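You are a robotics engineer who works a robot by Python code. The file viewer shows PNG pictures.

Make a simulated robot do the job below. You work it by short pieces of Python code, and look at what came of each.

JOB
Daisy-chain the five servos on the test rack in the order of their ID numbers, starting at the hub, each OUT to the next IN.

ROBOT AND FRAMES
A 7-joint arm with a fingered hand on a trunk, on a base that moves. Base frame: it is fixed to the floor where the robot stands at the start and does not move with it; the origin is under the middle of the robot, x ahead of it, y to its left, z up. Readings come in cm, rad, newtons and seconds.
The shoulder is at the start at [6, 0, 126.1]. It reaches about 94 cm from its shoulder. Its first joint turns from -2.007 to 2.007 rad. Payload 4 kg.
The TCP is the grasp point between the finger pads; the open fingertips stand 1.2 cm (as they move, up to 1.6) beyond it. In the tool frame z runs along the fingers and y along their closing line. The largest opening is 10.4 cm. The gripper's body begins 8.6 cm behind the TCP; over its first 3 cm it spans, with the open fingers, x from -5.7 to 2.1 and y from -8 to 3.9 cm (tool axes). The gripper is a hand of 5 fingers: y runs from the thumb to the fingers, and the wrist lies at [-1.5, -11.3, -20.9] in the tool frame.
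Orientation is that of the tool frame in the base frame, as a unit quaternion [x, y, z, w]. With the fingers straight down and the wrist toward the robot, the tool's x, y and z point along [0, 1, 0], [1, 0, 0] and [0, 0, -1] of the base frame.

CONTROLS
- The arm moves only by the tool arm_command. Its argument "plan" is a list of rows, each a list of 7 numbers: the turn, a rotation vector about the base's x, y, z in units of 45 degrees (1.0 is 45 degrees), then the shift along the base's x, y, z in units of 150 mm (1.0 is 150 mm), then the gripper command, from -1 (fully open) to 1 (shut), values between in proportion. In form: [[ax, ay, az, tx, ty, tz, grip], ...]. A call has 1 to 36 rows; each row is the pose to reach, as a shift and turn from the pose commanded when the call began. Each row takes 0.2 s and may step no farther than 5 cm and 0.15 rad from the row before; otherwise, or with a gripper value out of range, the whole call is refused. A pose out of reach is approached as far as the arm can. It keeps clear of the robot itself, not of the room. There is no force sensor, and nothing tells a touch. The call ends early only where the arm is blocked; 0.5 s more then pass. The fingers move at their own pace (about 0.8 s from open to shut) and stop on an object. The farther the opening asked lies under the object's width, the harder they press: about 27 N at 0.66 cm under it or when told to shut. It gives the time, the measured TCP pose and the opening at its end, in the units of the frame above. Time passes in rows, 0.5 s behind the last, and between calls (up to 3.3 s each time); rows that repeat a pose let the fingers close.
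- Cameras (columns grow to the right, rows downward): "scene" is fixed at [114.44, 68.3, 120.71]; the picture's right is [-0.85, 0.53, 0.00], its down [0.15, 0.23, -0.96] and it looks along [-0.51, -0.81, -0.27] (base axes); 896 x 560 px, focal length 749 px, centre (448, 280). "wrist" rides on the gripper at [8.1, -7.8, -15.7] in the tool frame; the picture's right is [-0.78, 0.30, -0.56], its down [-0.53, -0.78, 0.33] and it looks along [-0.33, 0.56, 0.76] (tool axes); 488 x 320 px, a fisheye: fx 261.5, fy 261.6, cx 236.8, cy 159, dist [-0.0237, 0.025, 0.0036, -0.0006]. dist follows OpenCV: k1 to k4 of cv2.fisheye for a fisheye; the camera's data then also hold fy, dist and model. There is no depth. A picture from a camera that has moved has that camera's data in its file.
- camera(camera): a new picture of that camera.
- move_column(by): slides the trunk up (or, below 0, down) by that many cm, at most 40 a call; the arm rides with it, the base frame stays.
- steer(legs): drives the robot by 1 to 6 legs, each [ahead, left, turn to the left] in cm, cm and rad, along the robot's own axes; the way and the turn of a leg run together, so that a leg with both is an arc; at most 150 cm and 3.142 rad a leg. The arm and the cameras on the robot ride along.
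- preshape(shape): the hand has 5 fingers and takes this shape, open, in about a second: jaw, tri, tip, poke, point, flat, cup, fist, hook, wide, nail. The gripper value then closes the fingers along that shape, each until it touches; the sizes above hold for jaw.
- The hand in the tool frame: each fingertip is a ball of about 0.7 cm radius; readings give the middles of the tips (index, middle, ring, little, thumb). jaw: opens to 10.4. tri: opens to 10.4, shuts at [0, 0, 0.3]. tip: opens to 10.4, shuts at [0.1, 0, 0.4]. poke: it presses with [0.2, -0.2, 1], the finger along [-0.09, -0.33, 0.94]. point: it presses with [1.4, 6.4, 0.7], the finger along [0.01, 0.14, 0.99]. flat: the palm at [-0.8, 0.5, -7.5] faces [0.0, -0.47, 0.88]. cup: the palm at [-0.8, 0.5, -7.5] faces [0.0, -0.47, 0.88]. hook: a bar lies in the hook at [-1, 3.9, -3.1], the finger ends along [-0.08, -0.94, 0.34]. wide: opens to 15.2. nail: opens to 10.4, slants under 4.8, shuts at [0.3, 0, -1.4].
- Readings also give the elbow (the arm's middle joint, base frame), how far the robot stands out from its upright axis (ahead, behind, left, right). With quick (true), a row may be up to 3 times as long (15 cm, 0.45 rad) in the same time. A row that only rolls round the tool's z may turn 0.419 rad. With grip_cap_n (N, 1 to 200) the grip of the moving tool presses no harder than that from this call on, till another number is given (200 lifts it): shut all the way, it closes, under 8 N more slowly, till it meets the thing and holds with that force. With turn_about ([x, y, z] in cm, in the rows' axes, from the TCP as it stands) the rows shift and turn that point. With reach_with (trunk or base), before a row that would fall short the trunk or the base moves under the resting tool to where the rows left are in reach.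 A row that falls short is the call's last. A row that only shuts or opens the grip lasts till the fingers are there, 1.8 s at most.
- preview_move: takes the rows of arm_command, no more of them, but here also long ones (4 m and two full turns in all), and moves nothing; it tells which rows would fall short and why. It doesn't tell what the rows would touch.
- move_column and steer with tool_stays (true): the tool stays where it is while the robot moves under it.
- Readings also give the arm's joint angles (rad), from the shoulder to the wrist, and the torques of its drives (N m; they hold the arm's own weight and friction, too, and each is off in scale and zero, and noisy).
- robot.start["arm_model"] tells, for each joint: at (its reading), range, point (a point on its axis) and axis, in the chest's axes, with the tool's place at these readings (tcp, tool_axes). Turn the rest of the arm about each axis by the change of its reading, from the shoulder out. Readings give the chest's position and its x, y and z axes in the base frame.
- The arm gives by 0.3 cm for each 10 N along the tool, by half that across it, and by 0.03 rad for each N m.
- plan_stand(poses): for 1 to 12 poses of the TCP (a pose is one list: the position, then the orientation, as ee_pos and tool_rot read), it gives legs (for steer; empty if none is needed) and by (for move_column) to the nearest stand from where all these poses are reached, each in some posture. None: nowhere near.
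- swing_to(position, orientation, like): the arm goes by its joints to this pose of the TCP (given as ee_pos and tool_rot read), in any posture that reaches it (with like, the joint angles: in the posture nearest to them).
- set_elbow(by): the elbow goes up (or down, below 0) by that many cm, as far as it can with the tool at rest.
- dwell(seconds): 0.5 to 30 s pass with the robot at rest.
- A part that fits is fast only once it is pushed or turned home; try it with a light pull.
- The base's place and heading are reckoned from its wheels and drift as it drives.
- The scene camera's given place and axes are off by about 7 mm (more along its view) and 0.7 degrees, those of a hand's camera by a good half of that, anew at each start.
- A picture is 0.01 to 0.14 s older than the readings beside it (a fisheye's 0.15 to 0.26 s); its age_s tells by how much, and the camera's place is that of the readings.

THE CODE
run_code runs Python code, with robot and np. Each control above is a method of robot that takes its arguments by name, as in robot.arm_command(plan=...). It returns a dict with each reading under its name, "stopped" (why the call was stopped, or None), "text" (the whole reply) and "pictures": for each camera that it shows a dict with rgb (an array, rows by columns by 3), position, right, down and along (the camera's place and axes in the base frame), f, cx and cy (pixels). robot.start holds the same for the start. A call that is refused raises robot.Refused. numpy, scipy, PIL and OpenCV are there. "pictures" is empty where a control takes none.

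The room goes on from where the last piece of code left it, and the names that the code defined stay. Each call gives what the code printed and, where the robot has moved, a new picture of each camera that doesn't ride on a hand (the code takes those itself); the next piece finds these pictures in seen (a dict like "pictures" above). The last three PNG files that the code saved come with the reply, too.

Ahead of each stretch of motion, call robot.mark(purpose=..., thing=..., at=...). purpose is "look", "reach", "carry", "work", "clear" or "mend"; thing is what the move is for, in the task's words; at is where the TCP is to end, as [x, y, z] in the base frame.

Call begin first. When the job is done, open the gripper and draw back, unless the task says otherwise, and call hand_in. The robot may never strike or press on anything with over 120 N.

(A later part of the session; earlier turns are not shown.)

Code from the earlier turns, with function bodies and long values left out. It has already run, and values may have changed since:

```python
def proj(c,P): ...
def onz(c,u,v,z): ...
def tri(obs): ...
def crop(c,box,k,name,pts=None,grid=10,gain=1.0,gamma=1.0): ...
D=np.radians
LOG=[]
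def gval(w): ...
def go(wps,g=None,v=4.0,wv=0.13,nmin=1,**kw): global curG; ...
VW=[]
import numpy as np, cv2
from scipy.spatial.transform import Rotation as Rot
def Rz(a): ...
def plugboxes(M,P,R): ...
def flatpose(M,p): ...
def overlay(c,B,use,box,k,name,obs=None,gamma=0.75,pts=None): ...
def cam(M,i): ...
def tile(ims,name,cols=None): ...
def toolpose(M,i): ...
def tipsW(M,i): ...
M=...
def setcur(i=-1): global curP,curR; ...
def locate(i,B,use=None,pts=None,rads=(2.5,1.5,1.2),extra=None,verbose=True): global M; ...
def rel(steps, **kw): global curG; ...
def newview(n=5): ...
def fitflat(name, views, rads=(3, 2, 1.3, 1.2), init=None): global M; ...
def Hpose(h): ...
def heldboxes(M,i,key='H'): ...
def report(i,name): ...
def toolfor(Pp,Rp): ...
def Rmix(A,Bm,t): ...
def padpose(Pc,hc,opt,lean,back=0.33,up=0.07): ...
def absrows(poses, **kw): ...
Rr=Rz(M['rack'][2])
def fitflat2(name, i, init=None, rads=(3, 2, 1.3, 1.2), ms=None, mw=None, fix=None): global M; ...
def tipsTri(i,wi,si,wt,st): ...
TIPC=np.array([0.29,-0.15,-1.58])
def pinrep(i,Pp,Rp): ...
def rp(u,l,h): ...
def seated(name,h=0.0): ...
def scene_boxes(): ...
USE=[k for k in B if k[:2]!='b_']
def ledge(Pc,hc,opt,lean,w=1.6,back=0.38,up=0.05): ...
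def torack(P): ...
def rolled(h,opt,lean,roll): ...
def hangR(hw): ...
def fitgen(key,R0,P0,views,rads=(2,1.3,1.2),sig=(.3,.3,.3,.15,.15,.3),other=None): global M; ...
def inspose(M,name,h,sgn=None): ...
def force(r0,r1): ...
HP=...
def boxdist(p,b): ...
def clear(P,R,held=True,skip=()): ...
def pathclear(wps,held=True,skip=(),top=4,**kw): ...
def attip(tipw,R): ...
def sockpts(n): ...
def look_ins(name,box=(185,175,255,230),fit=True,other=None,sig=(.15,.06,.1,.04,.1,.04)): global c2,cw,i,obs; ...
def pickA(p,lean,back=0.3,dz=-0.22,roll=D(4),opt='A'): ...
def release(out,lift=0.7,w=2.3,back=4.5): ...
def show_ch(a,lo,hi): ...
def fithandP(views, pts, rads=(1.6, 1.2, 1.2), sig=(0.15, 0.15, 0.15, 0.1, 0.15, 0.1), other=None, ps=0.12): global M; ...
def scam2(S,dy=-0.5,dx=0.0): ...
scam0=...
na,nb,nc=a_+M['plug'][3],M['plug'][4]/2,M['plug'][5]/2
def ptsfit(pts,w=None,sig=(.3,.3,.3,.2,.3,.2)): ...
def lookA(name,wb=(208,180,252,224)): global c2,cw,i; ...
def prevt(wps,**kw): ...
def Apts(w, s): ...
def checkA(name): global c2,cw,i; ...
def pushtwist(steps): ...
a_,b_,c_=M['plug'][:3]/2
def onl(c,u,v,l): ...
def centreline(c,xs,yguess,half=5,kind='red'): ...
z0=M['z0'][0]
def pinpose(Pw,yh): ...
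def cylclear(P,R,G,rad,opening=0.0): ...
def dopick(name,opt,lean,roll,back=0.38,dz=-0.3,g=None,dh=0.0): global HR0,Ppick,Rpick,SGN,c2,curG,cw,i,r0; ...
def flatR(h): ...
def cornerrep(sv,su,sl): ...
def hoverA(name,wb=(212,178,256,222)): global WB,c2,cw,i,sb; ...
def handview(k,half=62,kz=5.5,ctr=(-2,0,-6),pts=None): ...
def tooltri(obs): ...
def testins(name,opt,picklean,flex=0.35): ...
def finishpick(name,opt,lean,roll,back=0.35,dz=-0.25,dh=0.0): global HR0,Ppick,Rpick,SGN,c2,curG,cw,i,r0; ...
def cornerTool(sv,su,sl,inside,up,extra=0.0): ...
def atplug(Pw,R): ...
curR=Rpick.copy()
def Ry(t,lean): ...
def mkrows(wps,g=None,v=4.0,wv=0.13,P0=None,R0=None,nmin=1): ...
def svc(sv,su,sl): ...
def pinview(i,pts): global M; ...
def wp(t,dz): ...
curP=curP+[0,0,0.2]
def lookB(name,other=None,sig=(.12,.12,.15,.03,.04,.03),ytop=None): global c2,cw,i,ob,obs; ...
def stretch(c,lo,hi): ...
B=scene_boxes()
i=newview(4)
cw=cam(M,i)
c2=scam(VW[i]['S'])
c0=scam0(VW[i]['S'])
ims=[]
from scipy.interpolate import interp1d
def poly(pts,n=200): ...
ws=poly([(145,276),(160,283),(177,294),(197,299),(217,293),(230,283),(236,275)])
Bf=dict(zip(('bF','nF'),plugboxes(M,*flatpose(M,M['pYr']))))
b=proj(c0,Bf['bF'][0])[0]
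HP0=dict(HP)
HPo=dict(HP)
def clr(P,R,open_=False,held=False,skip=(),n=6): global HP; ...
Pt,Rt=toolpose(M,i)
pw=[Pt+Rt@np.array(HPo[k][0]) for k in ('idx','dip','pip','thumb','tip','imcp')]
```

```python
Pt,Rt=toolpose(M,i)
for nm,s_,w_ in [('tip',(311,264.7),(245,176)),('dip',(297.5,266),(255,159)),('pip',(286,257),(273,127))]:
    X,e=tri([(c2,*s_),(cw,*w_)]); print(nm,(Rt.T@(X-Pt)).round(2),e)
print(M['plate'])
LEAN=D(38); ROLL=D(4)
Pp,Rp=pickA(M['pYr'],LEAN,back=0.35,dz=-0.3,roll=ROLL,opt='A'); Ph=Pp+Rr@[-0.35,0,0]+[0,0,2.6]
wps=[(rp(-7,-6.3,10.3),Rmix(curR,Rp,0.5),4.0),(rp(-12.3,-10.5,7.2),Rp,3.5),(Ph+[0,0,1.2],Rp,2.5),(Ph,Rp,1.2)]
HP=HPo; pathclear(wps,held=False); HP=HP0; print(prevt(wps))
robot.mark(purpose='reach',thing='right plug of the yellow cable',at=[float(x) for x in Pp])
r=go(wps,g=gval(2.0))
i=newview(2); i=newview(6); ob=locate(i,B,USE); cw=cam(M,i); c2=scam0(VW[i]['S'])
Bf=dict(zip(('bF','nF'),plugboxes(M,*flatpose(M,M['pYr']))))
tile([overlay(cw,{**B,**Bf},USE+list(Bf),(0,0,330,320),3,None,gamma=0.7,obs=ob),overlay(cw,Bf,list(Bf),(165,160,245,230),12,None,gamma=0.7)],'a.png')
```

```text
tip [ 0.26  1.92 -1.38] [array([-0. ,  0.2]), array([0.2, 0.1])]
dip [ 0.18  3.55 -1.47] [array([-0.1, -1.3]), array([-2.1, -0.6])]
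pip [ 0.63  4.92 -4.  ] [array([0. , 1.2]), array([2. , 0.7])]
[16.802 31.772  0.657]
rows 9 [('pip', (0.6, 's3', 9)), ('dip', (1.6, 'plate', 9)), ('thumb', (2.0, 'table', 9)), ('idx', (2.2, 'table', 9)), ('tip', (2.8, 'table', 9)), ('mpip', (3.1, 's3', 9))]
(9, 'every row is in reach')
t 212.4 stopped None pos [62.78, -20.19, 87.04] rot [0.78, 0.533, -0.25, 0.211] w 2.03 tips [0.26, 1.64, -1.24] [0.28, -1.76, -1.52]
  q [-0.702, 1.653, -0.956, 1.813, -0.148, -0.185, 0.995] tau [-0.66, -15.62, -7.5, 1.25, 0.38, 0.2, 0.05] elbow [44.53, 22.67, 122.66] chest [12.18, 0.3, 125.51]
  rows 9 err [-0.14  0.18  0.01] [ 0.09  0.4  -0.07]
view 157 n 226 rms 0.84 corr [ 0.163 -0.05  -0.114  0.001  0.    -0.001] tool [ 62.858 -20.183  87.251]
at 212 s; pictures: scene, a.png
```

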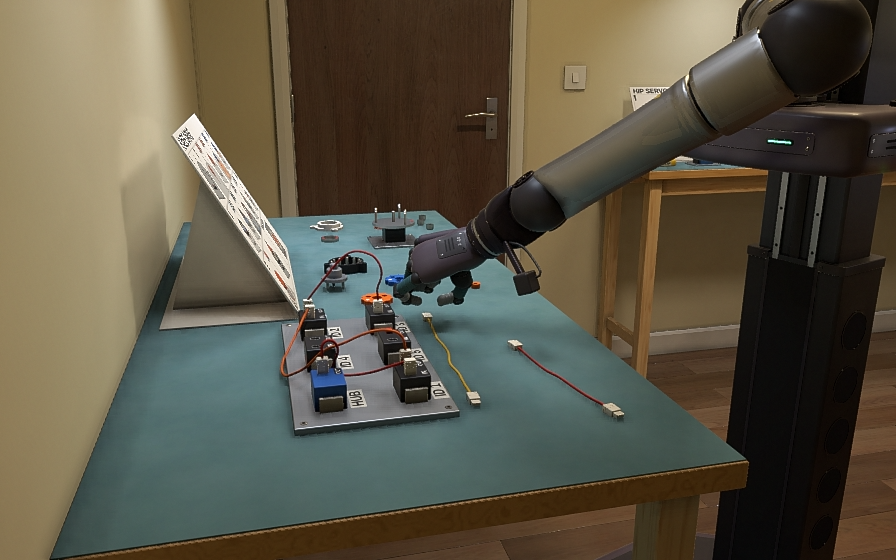

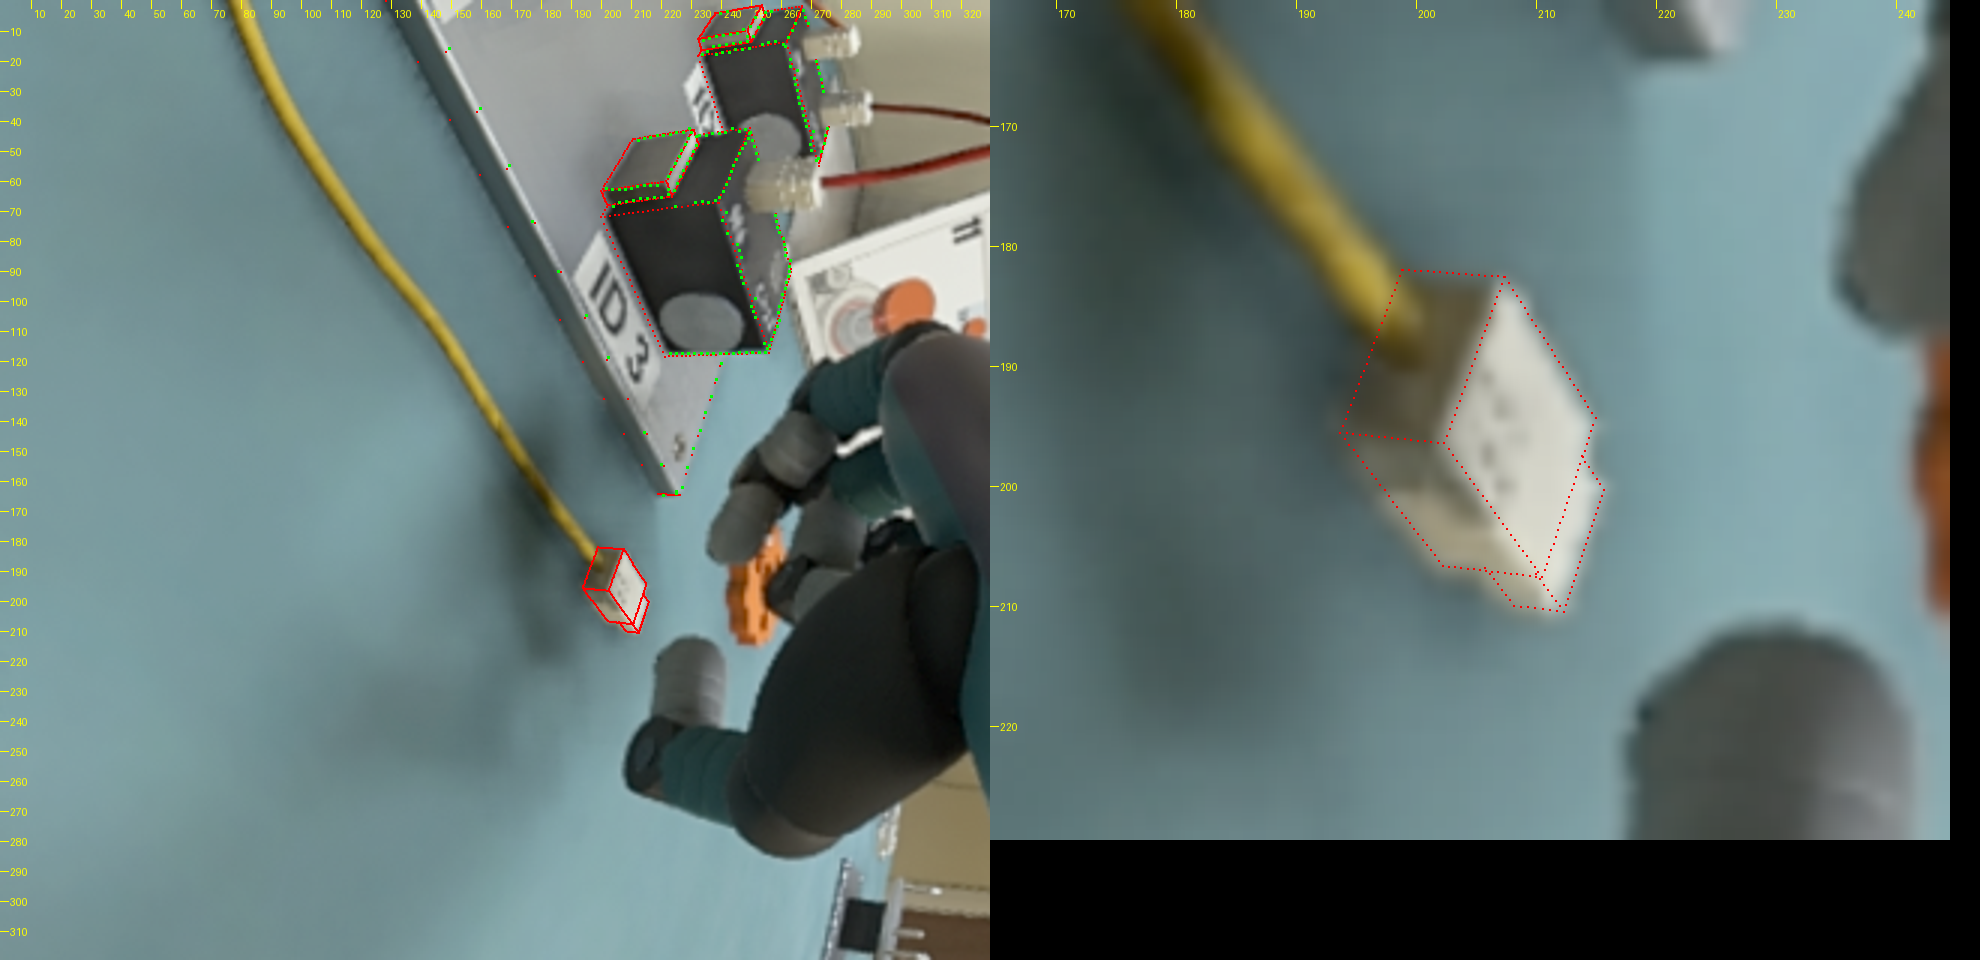

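```python
fitflat2('Yr',i,rads=(1.5,1.2,1.2),ms=False); print(torack([*M['pYr'][:2],z0]))
setcur(i); Pp,Rp=pickA(M['pYr'],LEAN,back=0.33,dz=-0.28,roll=ROLL,opt='A'); r0=LOG[-1]
wps=[(Pp+Rr@[-0.3,0,1.2],Rp,0.8),(Pp+Rr@[-0.4,0,0.6],Rp,0.5),(Pp+Rr@[-0.62,0,0],Rp,0.4)]
r=go(wps); print(force(r0,LOG[-1]))
i=newview(2); i=newview(5); ob=locate(i,B,USE); cw=cam(M,i); c2=scam0(VW[i]['S'])
Bf=dict(zip(('bF','nF'),plugboxes(M,*flatpose(M,M['pYr']))))
print('tips',[torack(t).round(2) for t in tipsW(M,i)])
tile([overlay(cw,{**B,**Bf},list(Bf)+['plate'],(200,135,290,225),9,None,gamma=0.6),crop(c2,(392,285,462,335),14,None,gamma=0.6)],'a.png')
```

```text
Yr [ 63.322 -19.61   -1.937] -111.0 n 326 rms 0.61 corr [ 0.193 -0.079 -0.092]
[-11.984 -14.722   0.   ]
t 213.9 stopped None pos [62.7, -20.38, 84.78] rot [0.787, 0.525, -0.246, 0.211] w 2.04 tips [0.38, 1.77, -1.4] [0.06, -1.69, -1.71]
  q [-0.707, 1.723, -0.946, 1.766, -0.093, -0.169, 1.019] tau [0.37, -13.39, -2.16, 1.21, 0.05, -0.25, 0.08] elbow [44.65, 22.52, 120.22] chest [12.09, 0.29, 125.52]
  rows 5 err [ 0.07 -0.07  0.33] [ 0.27 -0.35 -0.15]
(array([ 2.55 , -0.023,  9.827]), np.float64(11.005797624371423))
view 159 n 208 rms 0.88 corr [-0.004 -0.117 -0.148 -0.001  0.001 -0.   ] tool [ 62.747 -20.147  84.761]
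tips [array([-10.61, -14.35,   0.66]), array([-14.09, -14.22,   0.84])]
at 214 s; pictures: scene, f.png, a.png
```

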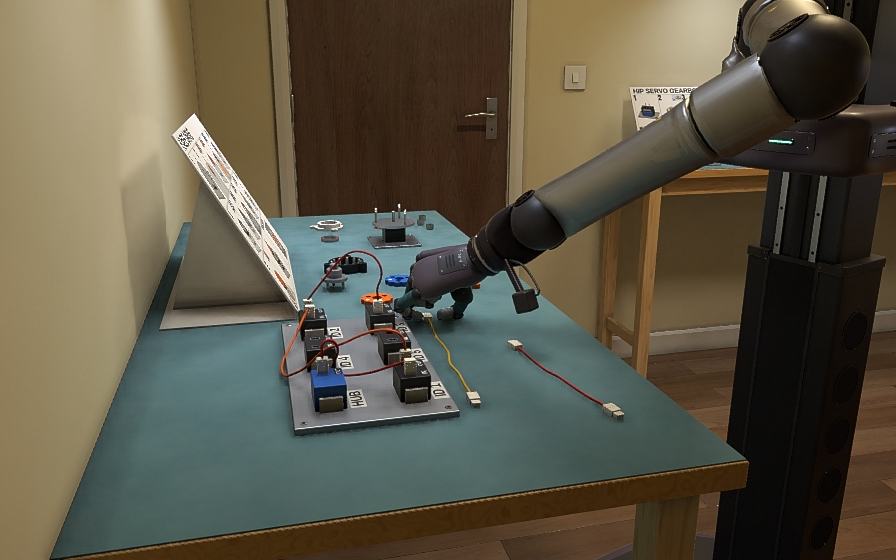

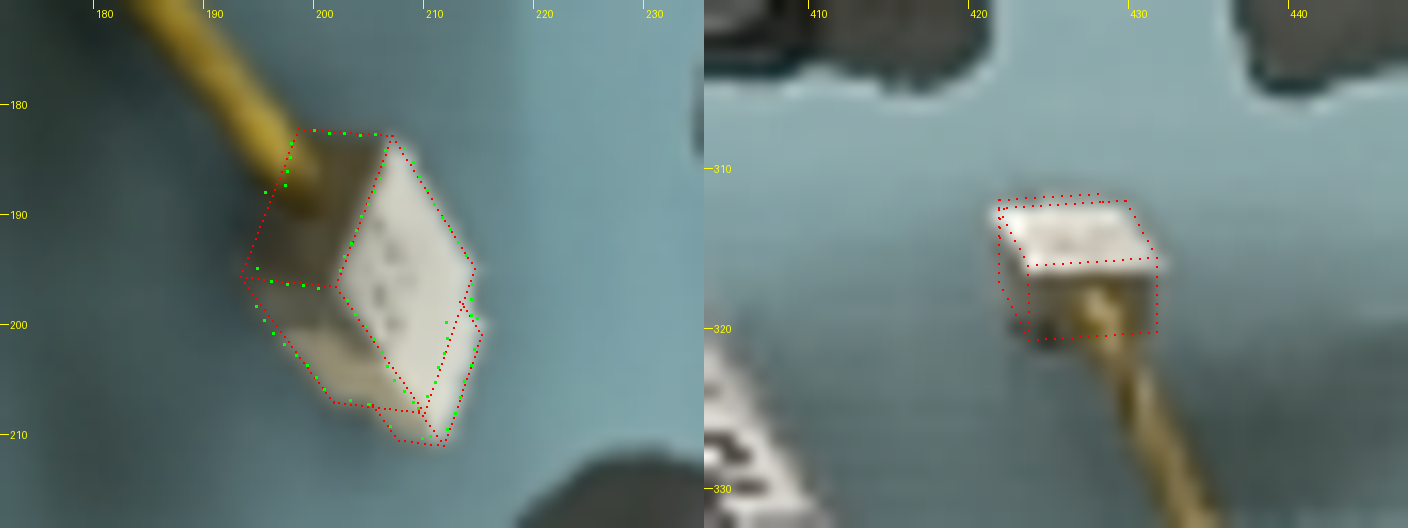

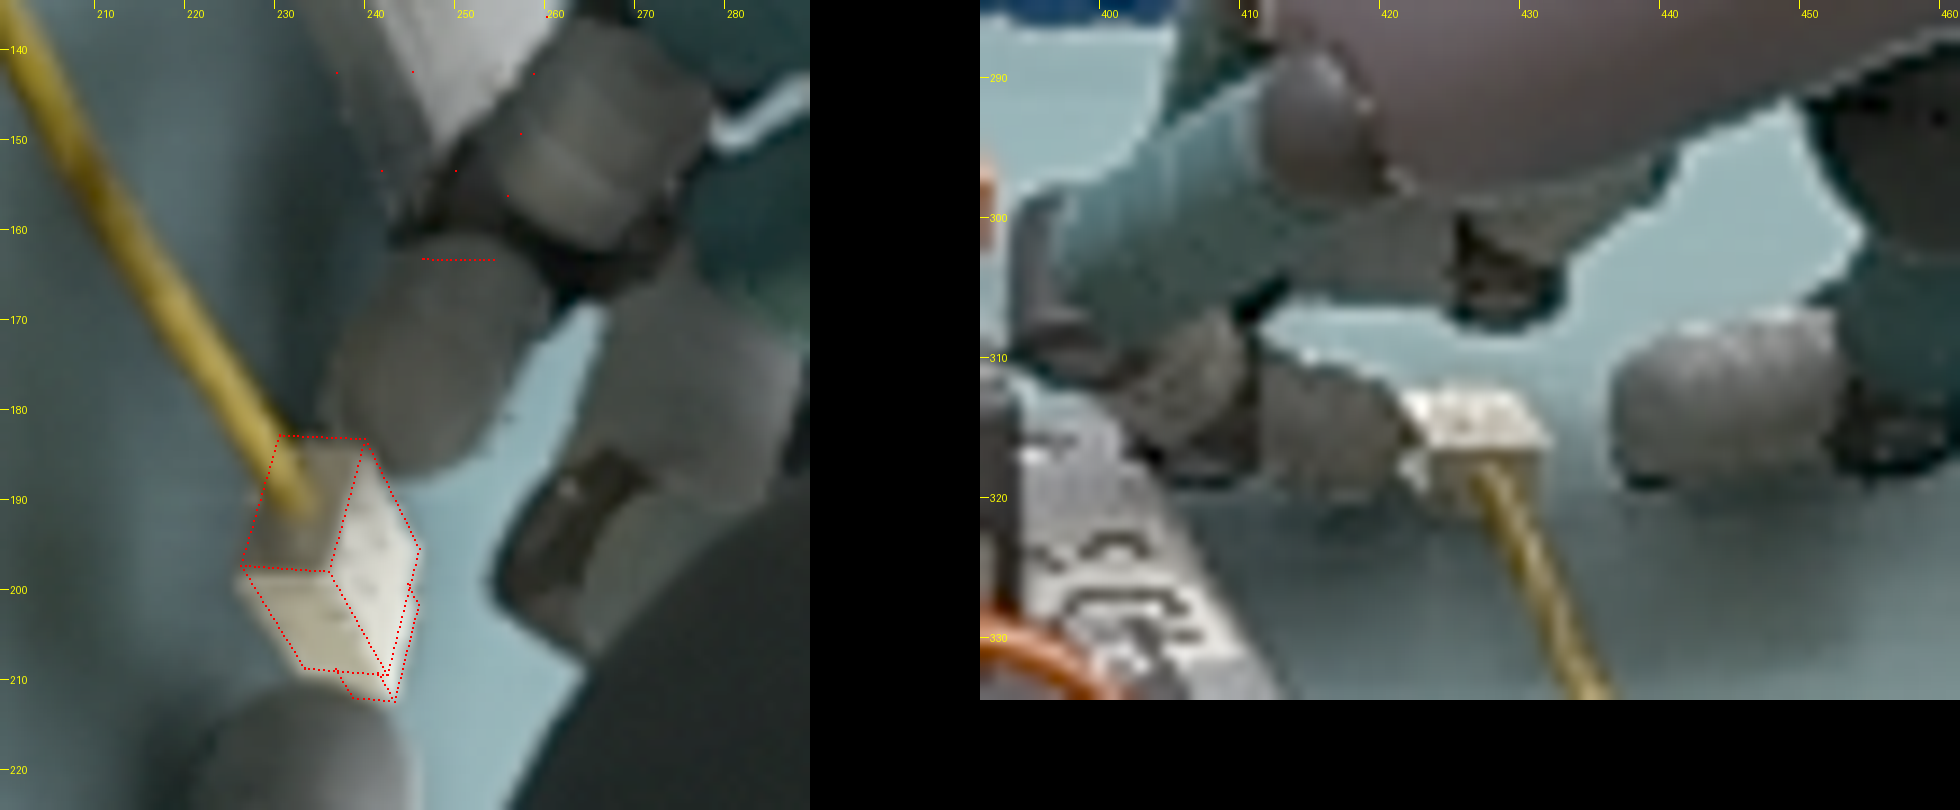

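```python
r=rel([([0,0,0],None,1.0)],grip_cap_n=24)
r=rel([([0,0,0],None,1.0)]*2,grip_cap_n=26); print(force(r0,LOG[-1]))
p=M['pYr']; Rpick=Rp; Ppick=Pp+Rr@[-0.62,0,0]; HR0=Rp.T@Rz(p[2]); M['H']=np.r_[TIPC+[0,-0.12,0]+HR0@[0.4,0,-0.5],0,0,0]; SGN=np.sign(HR0[1,1]); sy=SGN
i=newview(2); i=newview(6); ob=locate(i,B,USE); cw=cam(M,i); c2=scam0(VW[i]['S']); Bh=heldboxes(M,i)
tile([overlay(cw,Bh,list(Bh),(212,172,262,222),16,None,gamma=0.6),overlay(c2,Bh,list(Bh),(410,300,455,330),20,None,gamma=0.6)],'a.png')
tile([crop(cw,(212,172,262,222),16,None,gamma=0.6,grid=5),crop(c2,(410,300,455,330),20,None,gamma=0.6,grid=5)],'b.png')
```

```text
t 214.7 stopped None pos [62.75, -20.37, 84.75] rot [0.787, 0.525, -0.245, 0.213] w 1.25 tips [0.3, 1.12, -1.39] [0.06, -1.36, -1.54]
  q [-0.705, 1.723, -0.948, 1.766, -0.091, -0.169, 1.021] tau [-0.34, -11.9, -1.38, 1.19, 0.0, -0.22, 0.05] elbow [44.5, 22.3, 120.28] chest [12.11, 0.27, 125.5]
t 215.7 stopped None pos [62.68, -20.43, 84.82] rot [0.787, 0.524, -0.246, 0.212] w 0.97 tips [0.54, 1.06, -1.53] [0.17, -1.16, -1.59]
  q [-0.707, 1.726, -0.948, 1.766, -0.087, -0.169, 1.021] tau [-1.22, -12.84, -1.58, 0.22, 0.04, -0.61, 0.08] elbow [44.43, 22.41, 120.18] chest [12.09, 0.25, 125.5]
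(array([ 2.162, -1.81 , 11.321]), np.float64(13.016302061816088))
view 161 n 207 rms 0.83 corr [-0.014 -0.06  -0.106  0.    -0.    -0.001] tool [ 62.722 -20.272  84.776]
at 216 s; pictures: scene, a.png, b.png
```

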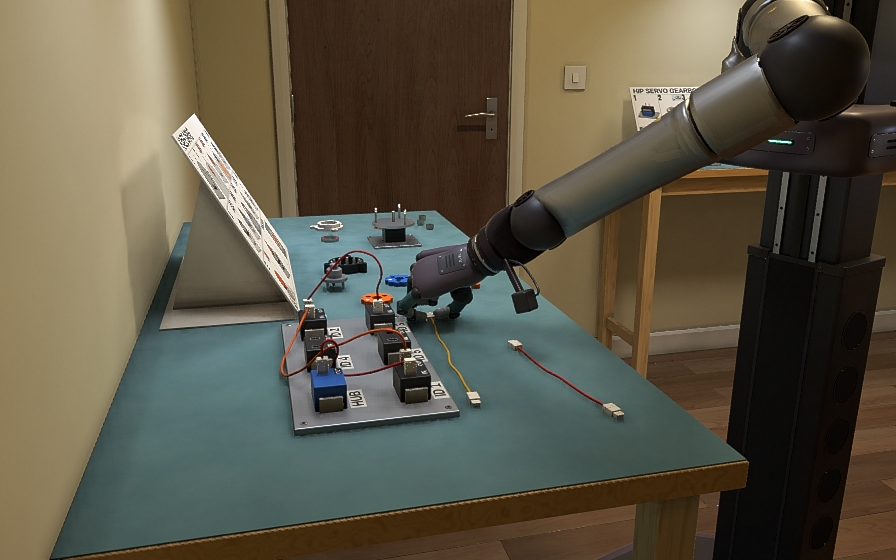

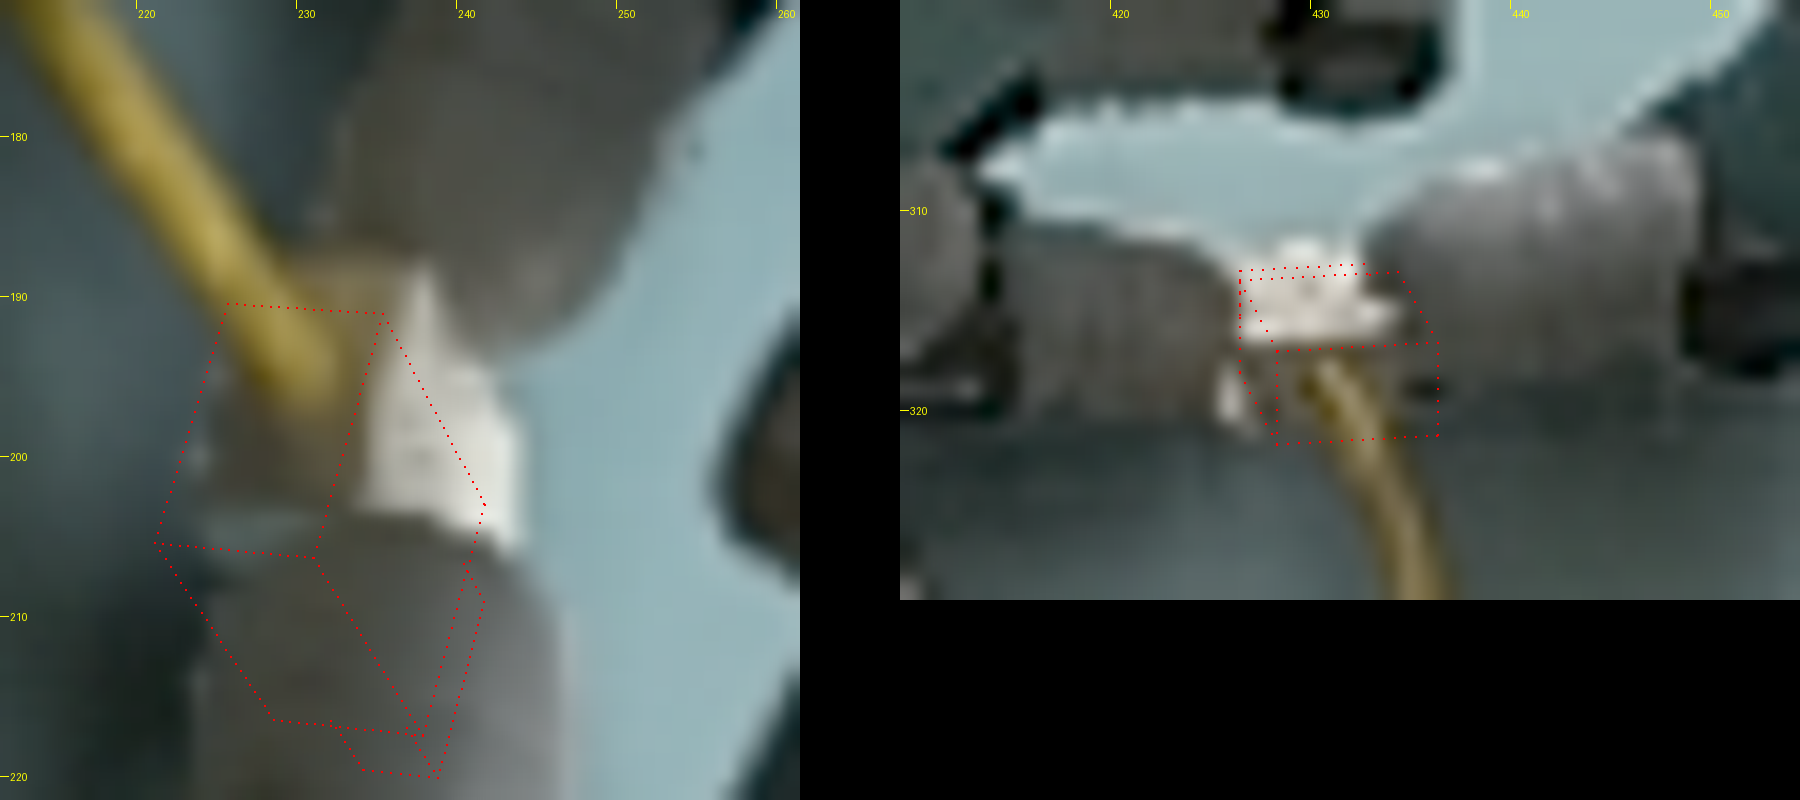

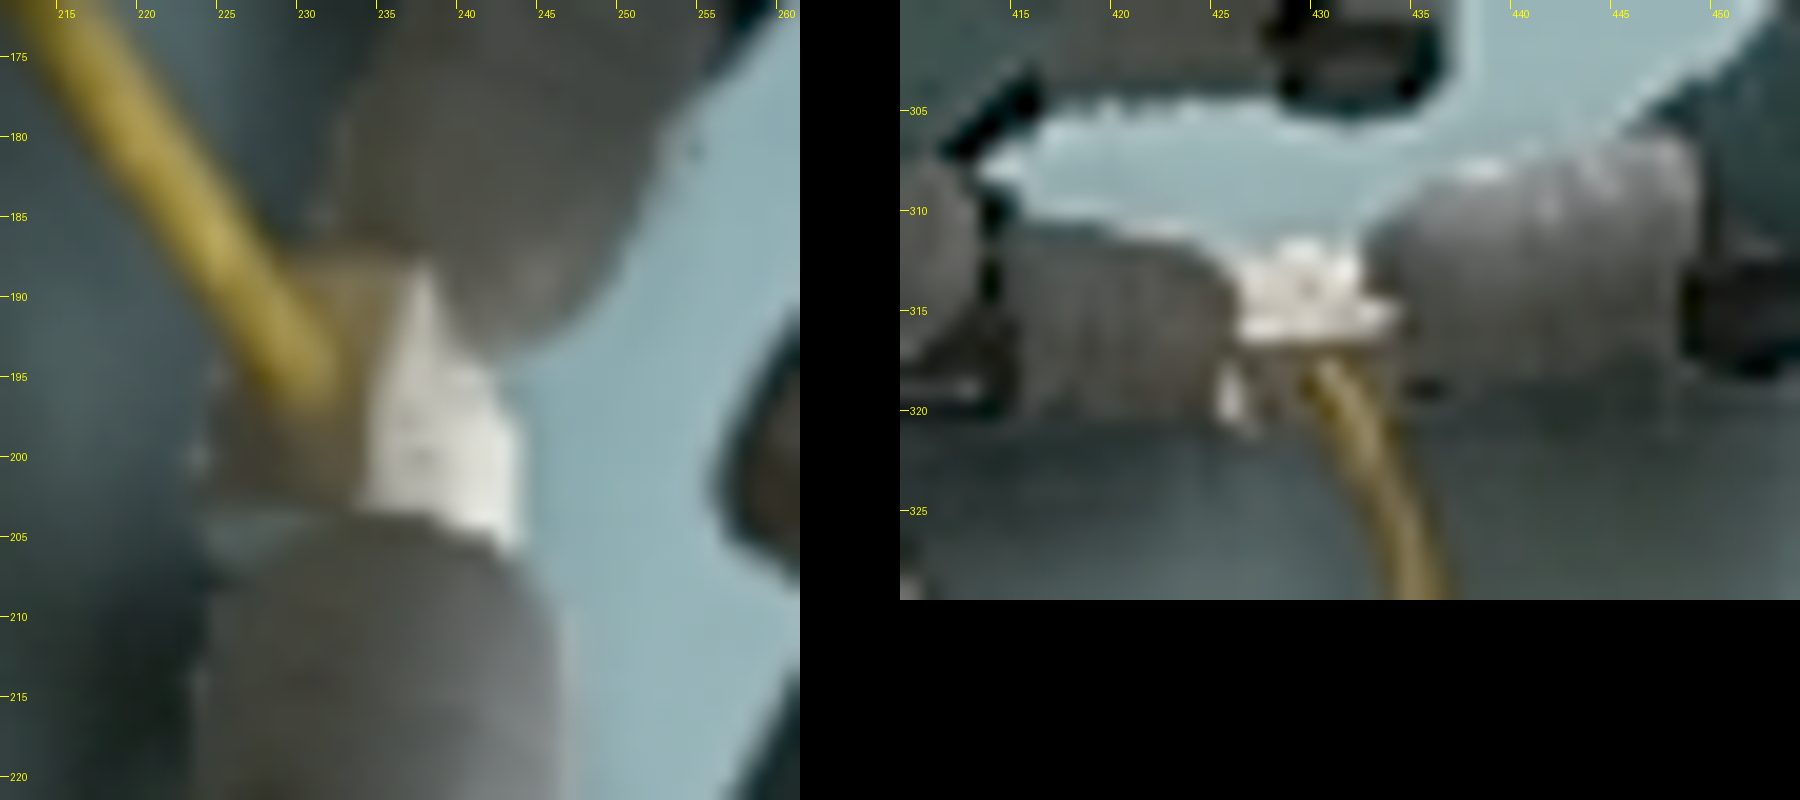

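```python
pts=Apts([(228.3,187.8),(238.0,188.0),(224.0,203.3),(234.0,203.3),None],[None]*3)
pts+=[(c2,[-a_,sy*b_,c_],np.array((426.2,316.3)),i),(c2,[-a_,-sy*b_,c_],np.array((434.6,316.0)),i)]
ptsfit(pts,sig=(.3,.3,.3,.05,.05,.08)); Bh=heldboxes(M,i)
tile([overlay(cw,Bh,list(Bh),(212,172,262,222),16,None,gamma=0.6),overlay(c2,Bh,list(Bh),(410,300,455,330),20,None,gamma=0.6)],'a.png')
setcur(i); curP=curP+[0,0,-0.35]
Pi,Ri=inspose(M,'3out',1.2); print(torack(Pi)); print(Rr.T@Ri)
def W_(u,l,h,t,v=4.0):
    R=Rmix(curR,Ri,t); return (atplug(rp(u,l,h),R),R,v)
wps=[(curP+Rr@[-0.2,0,1.5],curR,1.0),W_(-16,-14.8,4.5,0.05,3.0),W_(-23.5,-14.6,7.5,0.2),W_(-25.5,-16.5,10,0.4,3.0),W_(-20,-16,11,0.65),W_(-10,-13,9.5,0.92),(Pi+[0,0,1.0],Ri,3.0),(Pi,Ri,1.2)]
rows=mkrows(wps); Y=torack([*M['pYl'][:2],z0])[:2].copy(); L=None
for r_ in rows:
    R=Rot.from_rotvec(np.array(r_[:3])*np.pi/4).as_matrix()@curR; P=torack(curP+15*np.array(r_[3:6])+R@Hpose(M['H'])[0])
    if L is None: L=27.3
    Lh=np.sqrt(L**2-P[2]**2)-0.06*P[2]; d=P[:2]-Y; n=np.linalg.norm(d)
    if n>Lh: Y+=d/n*(n-Lh)
    print(P.round(1),Y.round(1),end=' | ')
print(); pathclear(wps,skip=('idx','thumb','nose','plug','dip','tip')); print(prevt(wps))
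```

```text
H [ 0.165 -0.014 -0.979] [-0.3 -1.6 -1.7] res [-0.   0.1 -0.1  0.2  0.2 -0.4 -0.   0.1  0.3  0.2 -0.1 -0.1] pinch [-0.461 -0.157  0.397]
[ -4.011 -11.07    5.549]
[[ 0.071  0.996  0.052]
 [ 0.59  -0.084  0.803]
 [ 0.804 -0.026 -0.594]]
[-12.5 -14.8   0.8] [-10.9  12.4] | [-13.1 -14.8   2.3] [-10.9  12.2] | [-15.9 -14.8   4.4] [-11.   11.4] | [-19.8 -14.6   6. ] [-11.4  10.3] | [-23.4 -14.6   7.4] [-12.2   8.7] | [-24.7 -15.3   8.6] [-13.    7.2] | [-25.4 -16.2   9.6] [-13.7   5.9] | [-25.3 -16.6  10.2] [-14.    5.3] | [-23.7 -16.7  10.7] [-14.    5.3] | [-21.5 -16.3  11. ] [-14.    5.3] | [-19.2 -15.8  11. ] [-14.    5.3] | [-16.3 -14.9  10.7] [-14.    5.3] | [-13.  -13.9  10.1] [-14.    5.3] | [-10.  -13.    9.5] [-14.    5.3] | [ -6.5 -12.2   8.6] [-14.    5.3] | [ -4.1 -11.8   7.4] [-14.    5.3] | [ -4.1 -11.8   6.3] [-14.    5.3] | 
rows 17 [('pip', (1.0, 's3', 1)), ('mpip', (2.5, 'plate', 1)), ('mdip', (2.5, 'table', 1)), ('tmp', (2.8, 'table', 1)), ('rdip', (2.9, 's3', 17)), ('rpip', (3.0, 's3', 17))]
(17, 'every row is in reach')
at 216 s; pictures: scene, a.png
```

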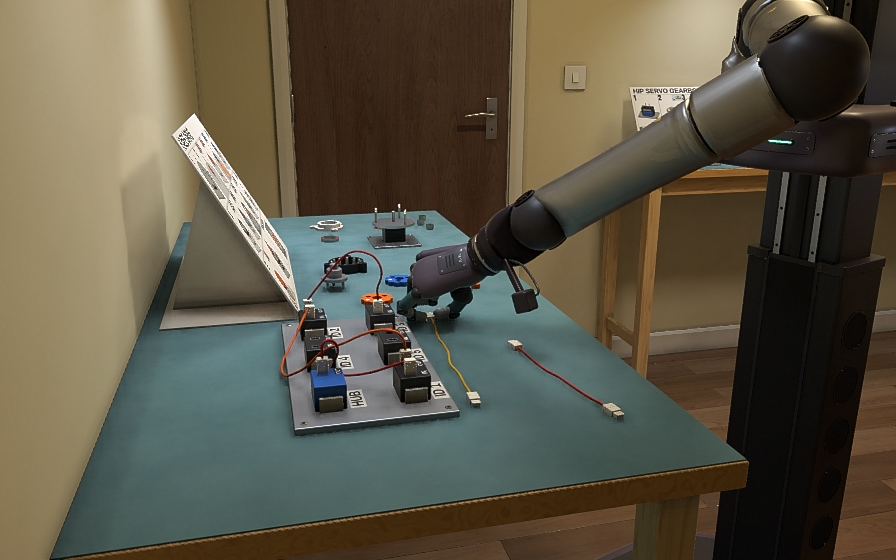

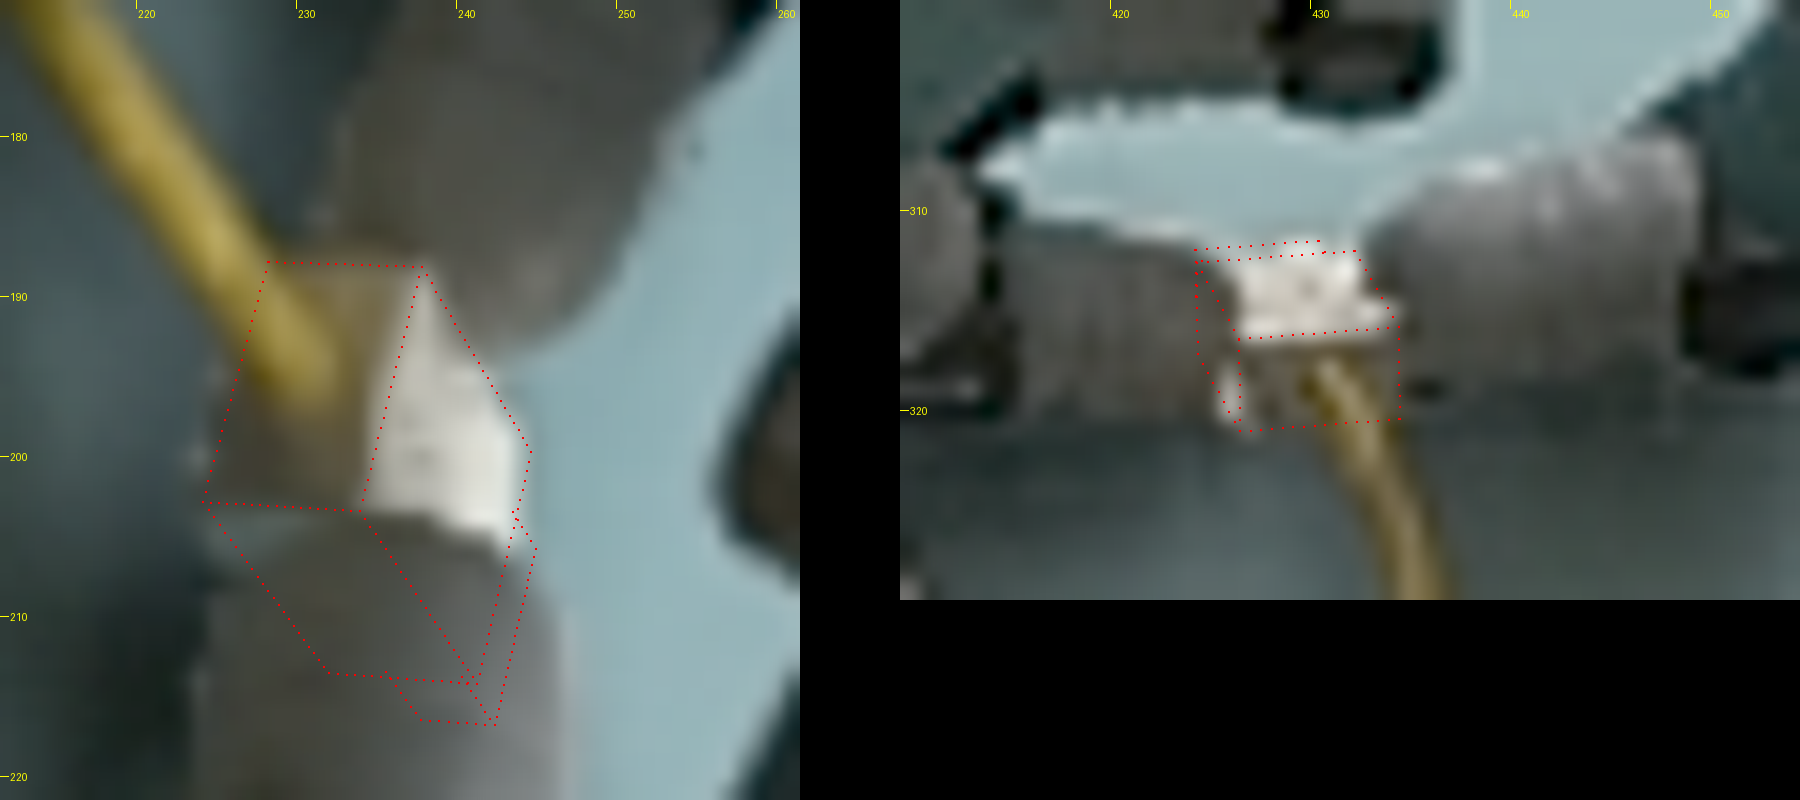

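```python
robot.mark(purpose='carry',thing='right plug of the yellow cable to ID3 OUT',at=[float(x) for x in Pi])
r=go(wps)
hoverA('3out')
tile([crop(cw,(0,0,488,320),2,None,grid=50,gamma=0.7),crop(c2,(300,220,640,440),2.9,None,grid=50)],'c.png')
```

```text
t 219.7 stopped None pos [71.73, -18.81, 90.51] rot [0.745, 0.49, 0.369, -0.261] w 0.52 tips [0.39, 0.89, -1.47] [0.27, -1.16, -1.48]
  q [0.288, 1.447, -0.593, 1.407, -0.96, -1.333, 1.826] tau [-0.64, -21.03, -3.78, -2.7, 0.76, -0.99, -0.13] elbow [51.5, -9.94, 129.96] chest [12.29, -0.01, 125.46]
  rows 17 err [-0.3  -0.23 -0.14] [ 0.21 -0.02  0.13]
view 163 n 428 rms 0.72 corr [-0.088 -0.147  0.147 -0.003 -0.001 -0.002] tool [ 71.985 -18.735  90.466]
tip - socket (u,l,h) [ 0.004 -0.162  1.013] axis tilt u,l [ 0.  -0.1] yaw 0.1
at 220 s; pictures: scene, a.png, b.png, c.png
```

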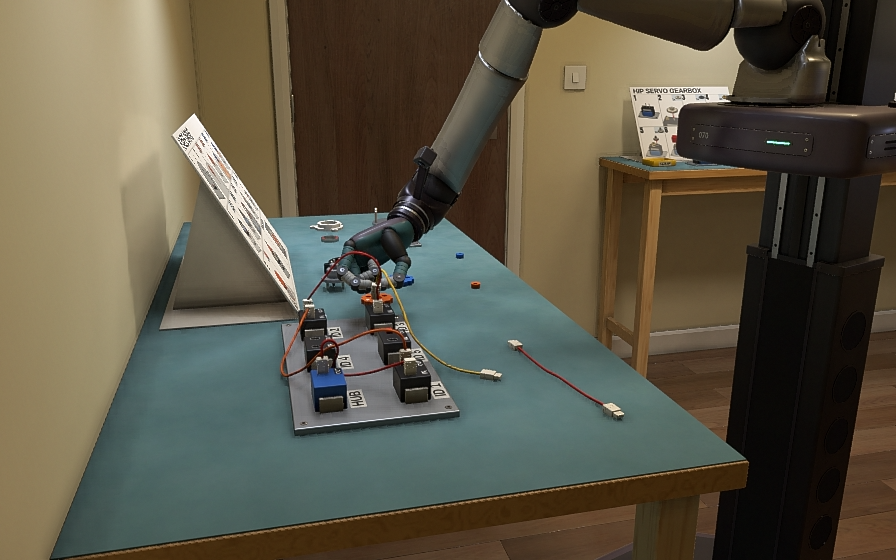

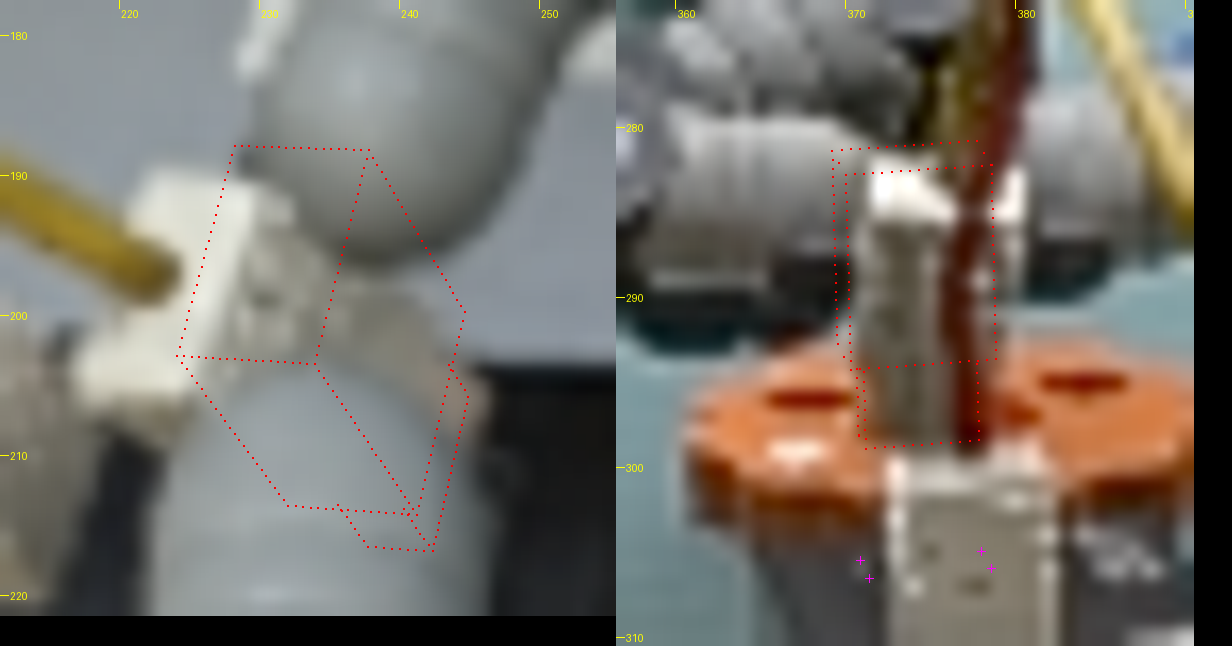

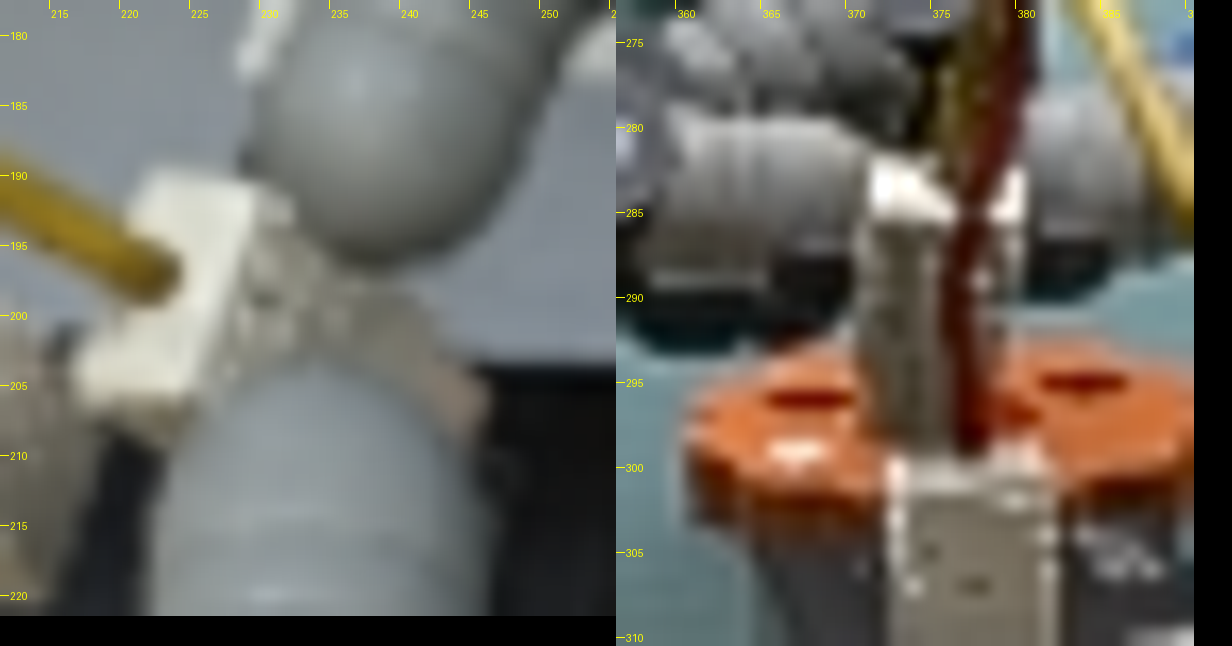

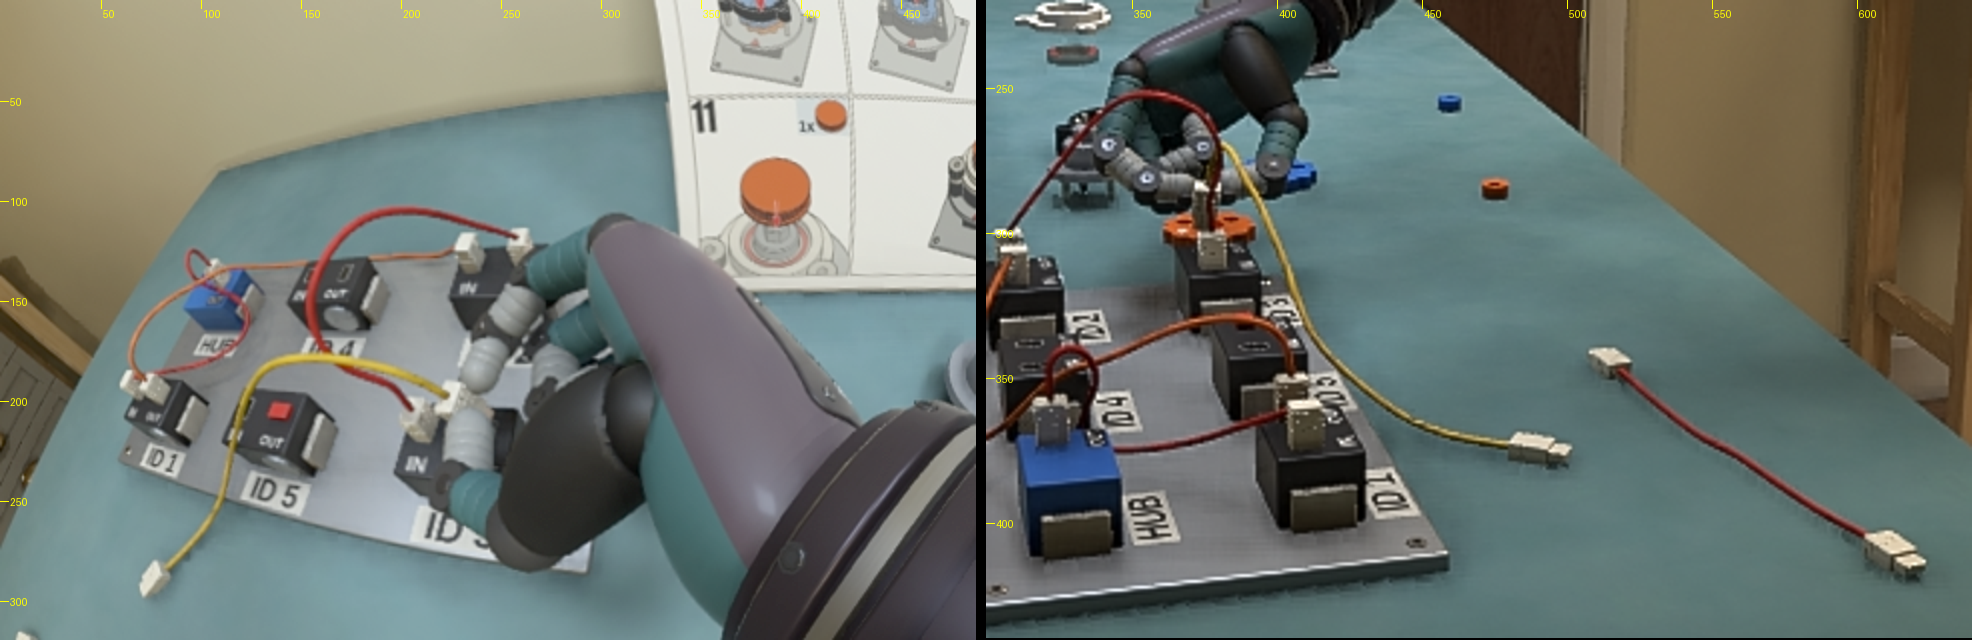

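```python
pts=Apts([(222.0,189.7),(230.3,190.8),(216.5,205.8),(225.0,205.9),(240.8,199.0)],[(380.3,285.0),None,None])
pts+=[(c2,[-a_,sy*b_,-c_],np.array((371.2,285.5)),i),(cw,[na,sy*nb,nc],np.array((246.5,204.3)),i)]
ptsfit(pts,sig=(.4,.4,.4,.3,.6,.3)); report(i,'3out'); Bh=heldboxes(M,i)
sb=(358,274,392,312)
tile([overlay(cw,Bh,list(Bh),WB,14,None,gamma=1.3),overlay(c2,Bh,list(Bh),sb,17,None,gamma=0.7,pts=proj(c2,sockpts('3out')))],'a.png')
tile([crop(stretch(cw,60,200),(214,184,252,216),22,None,grid=5),crop(c2,(364,278,388,304),27,None,gamma=0.7,grid=5)],'b.png')
```

```text
H [ 0.301 -0.087 -0.603] [-10.6 -14.7  -4.2] res [-0.2  0.3 -0.6 -0.6  0.5 -0.2 -0.1  0.3  1.6  0.3 -0.3  0.6  0.2 -0.7 -1.2  0.1] pinch [-0.372  0.043  0.904]
tip - socket (u,l,h) [ 0.13  -0.147  0.959] axis tilt u,l [  6.4 -14.1] yaw -5.5
at 220 s; pictures: a.png, b.png
```

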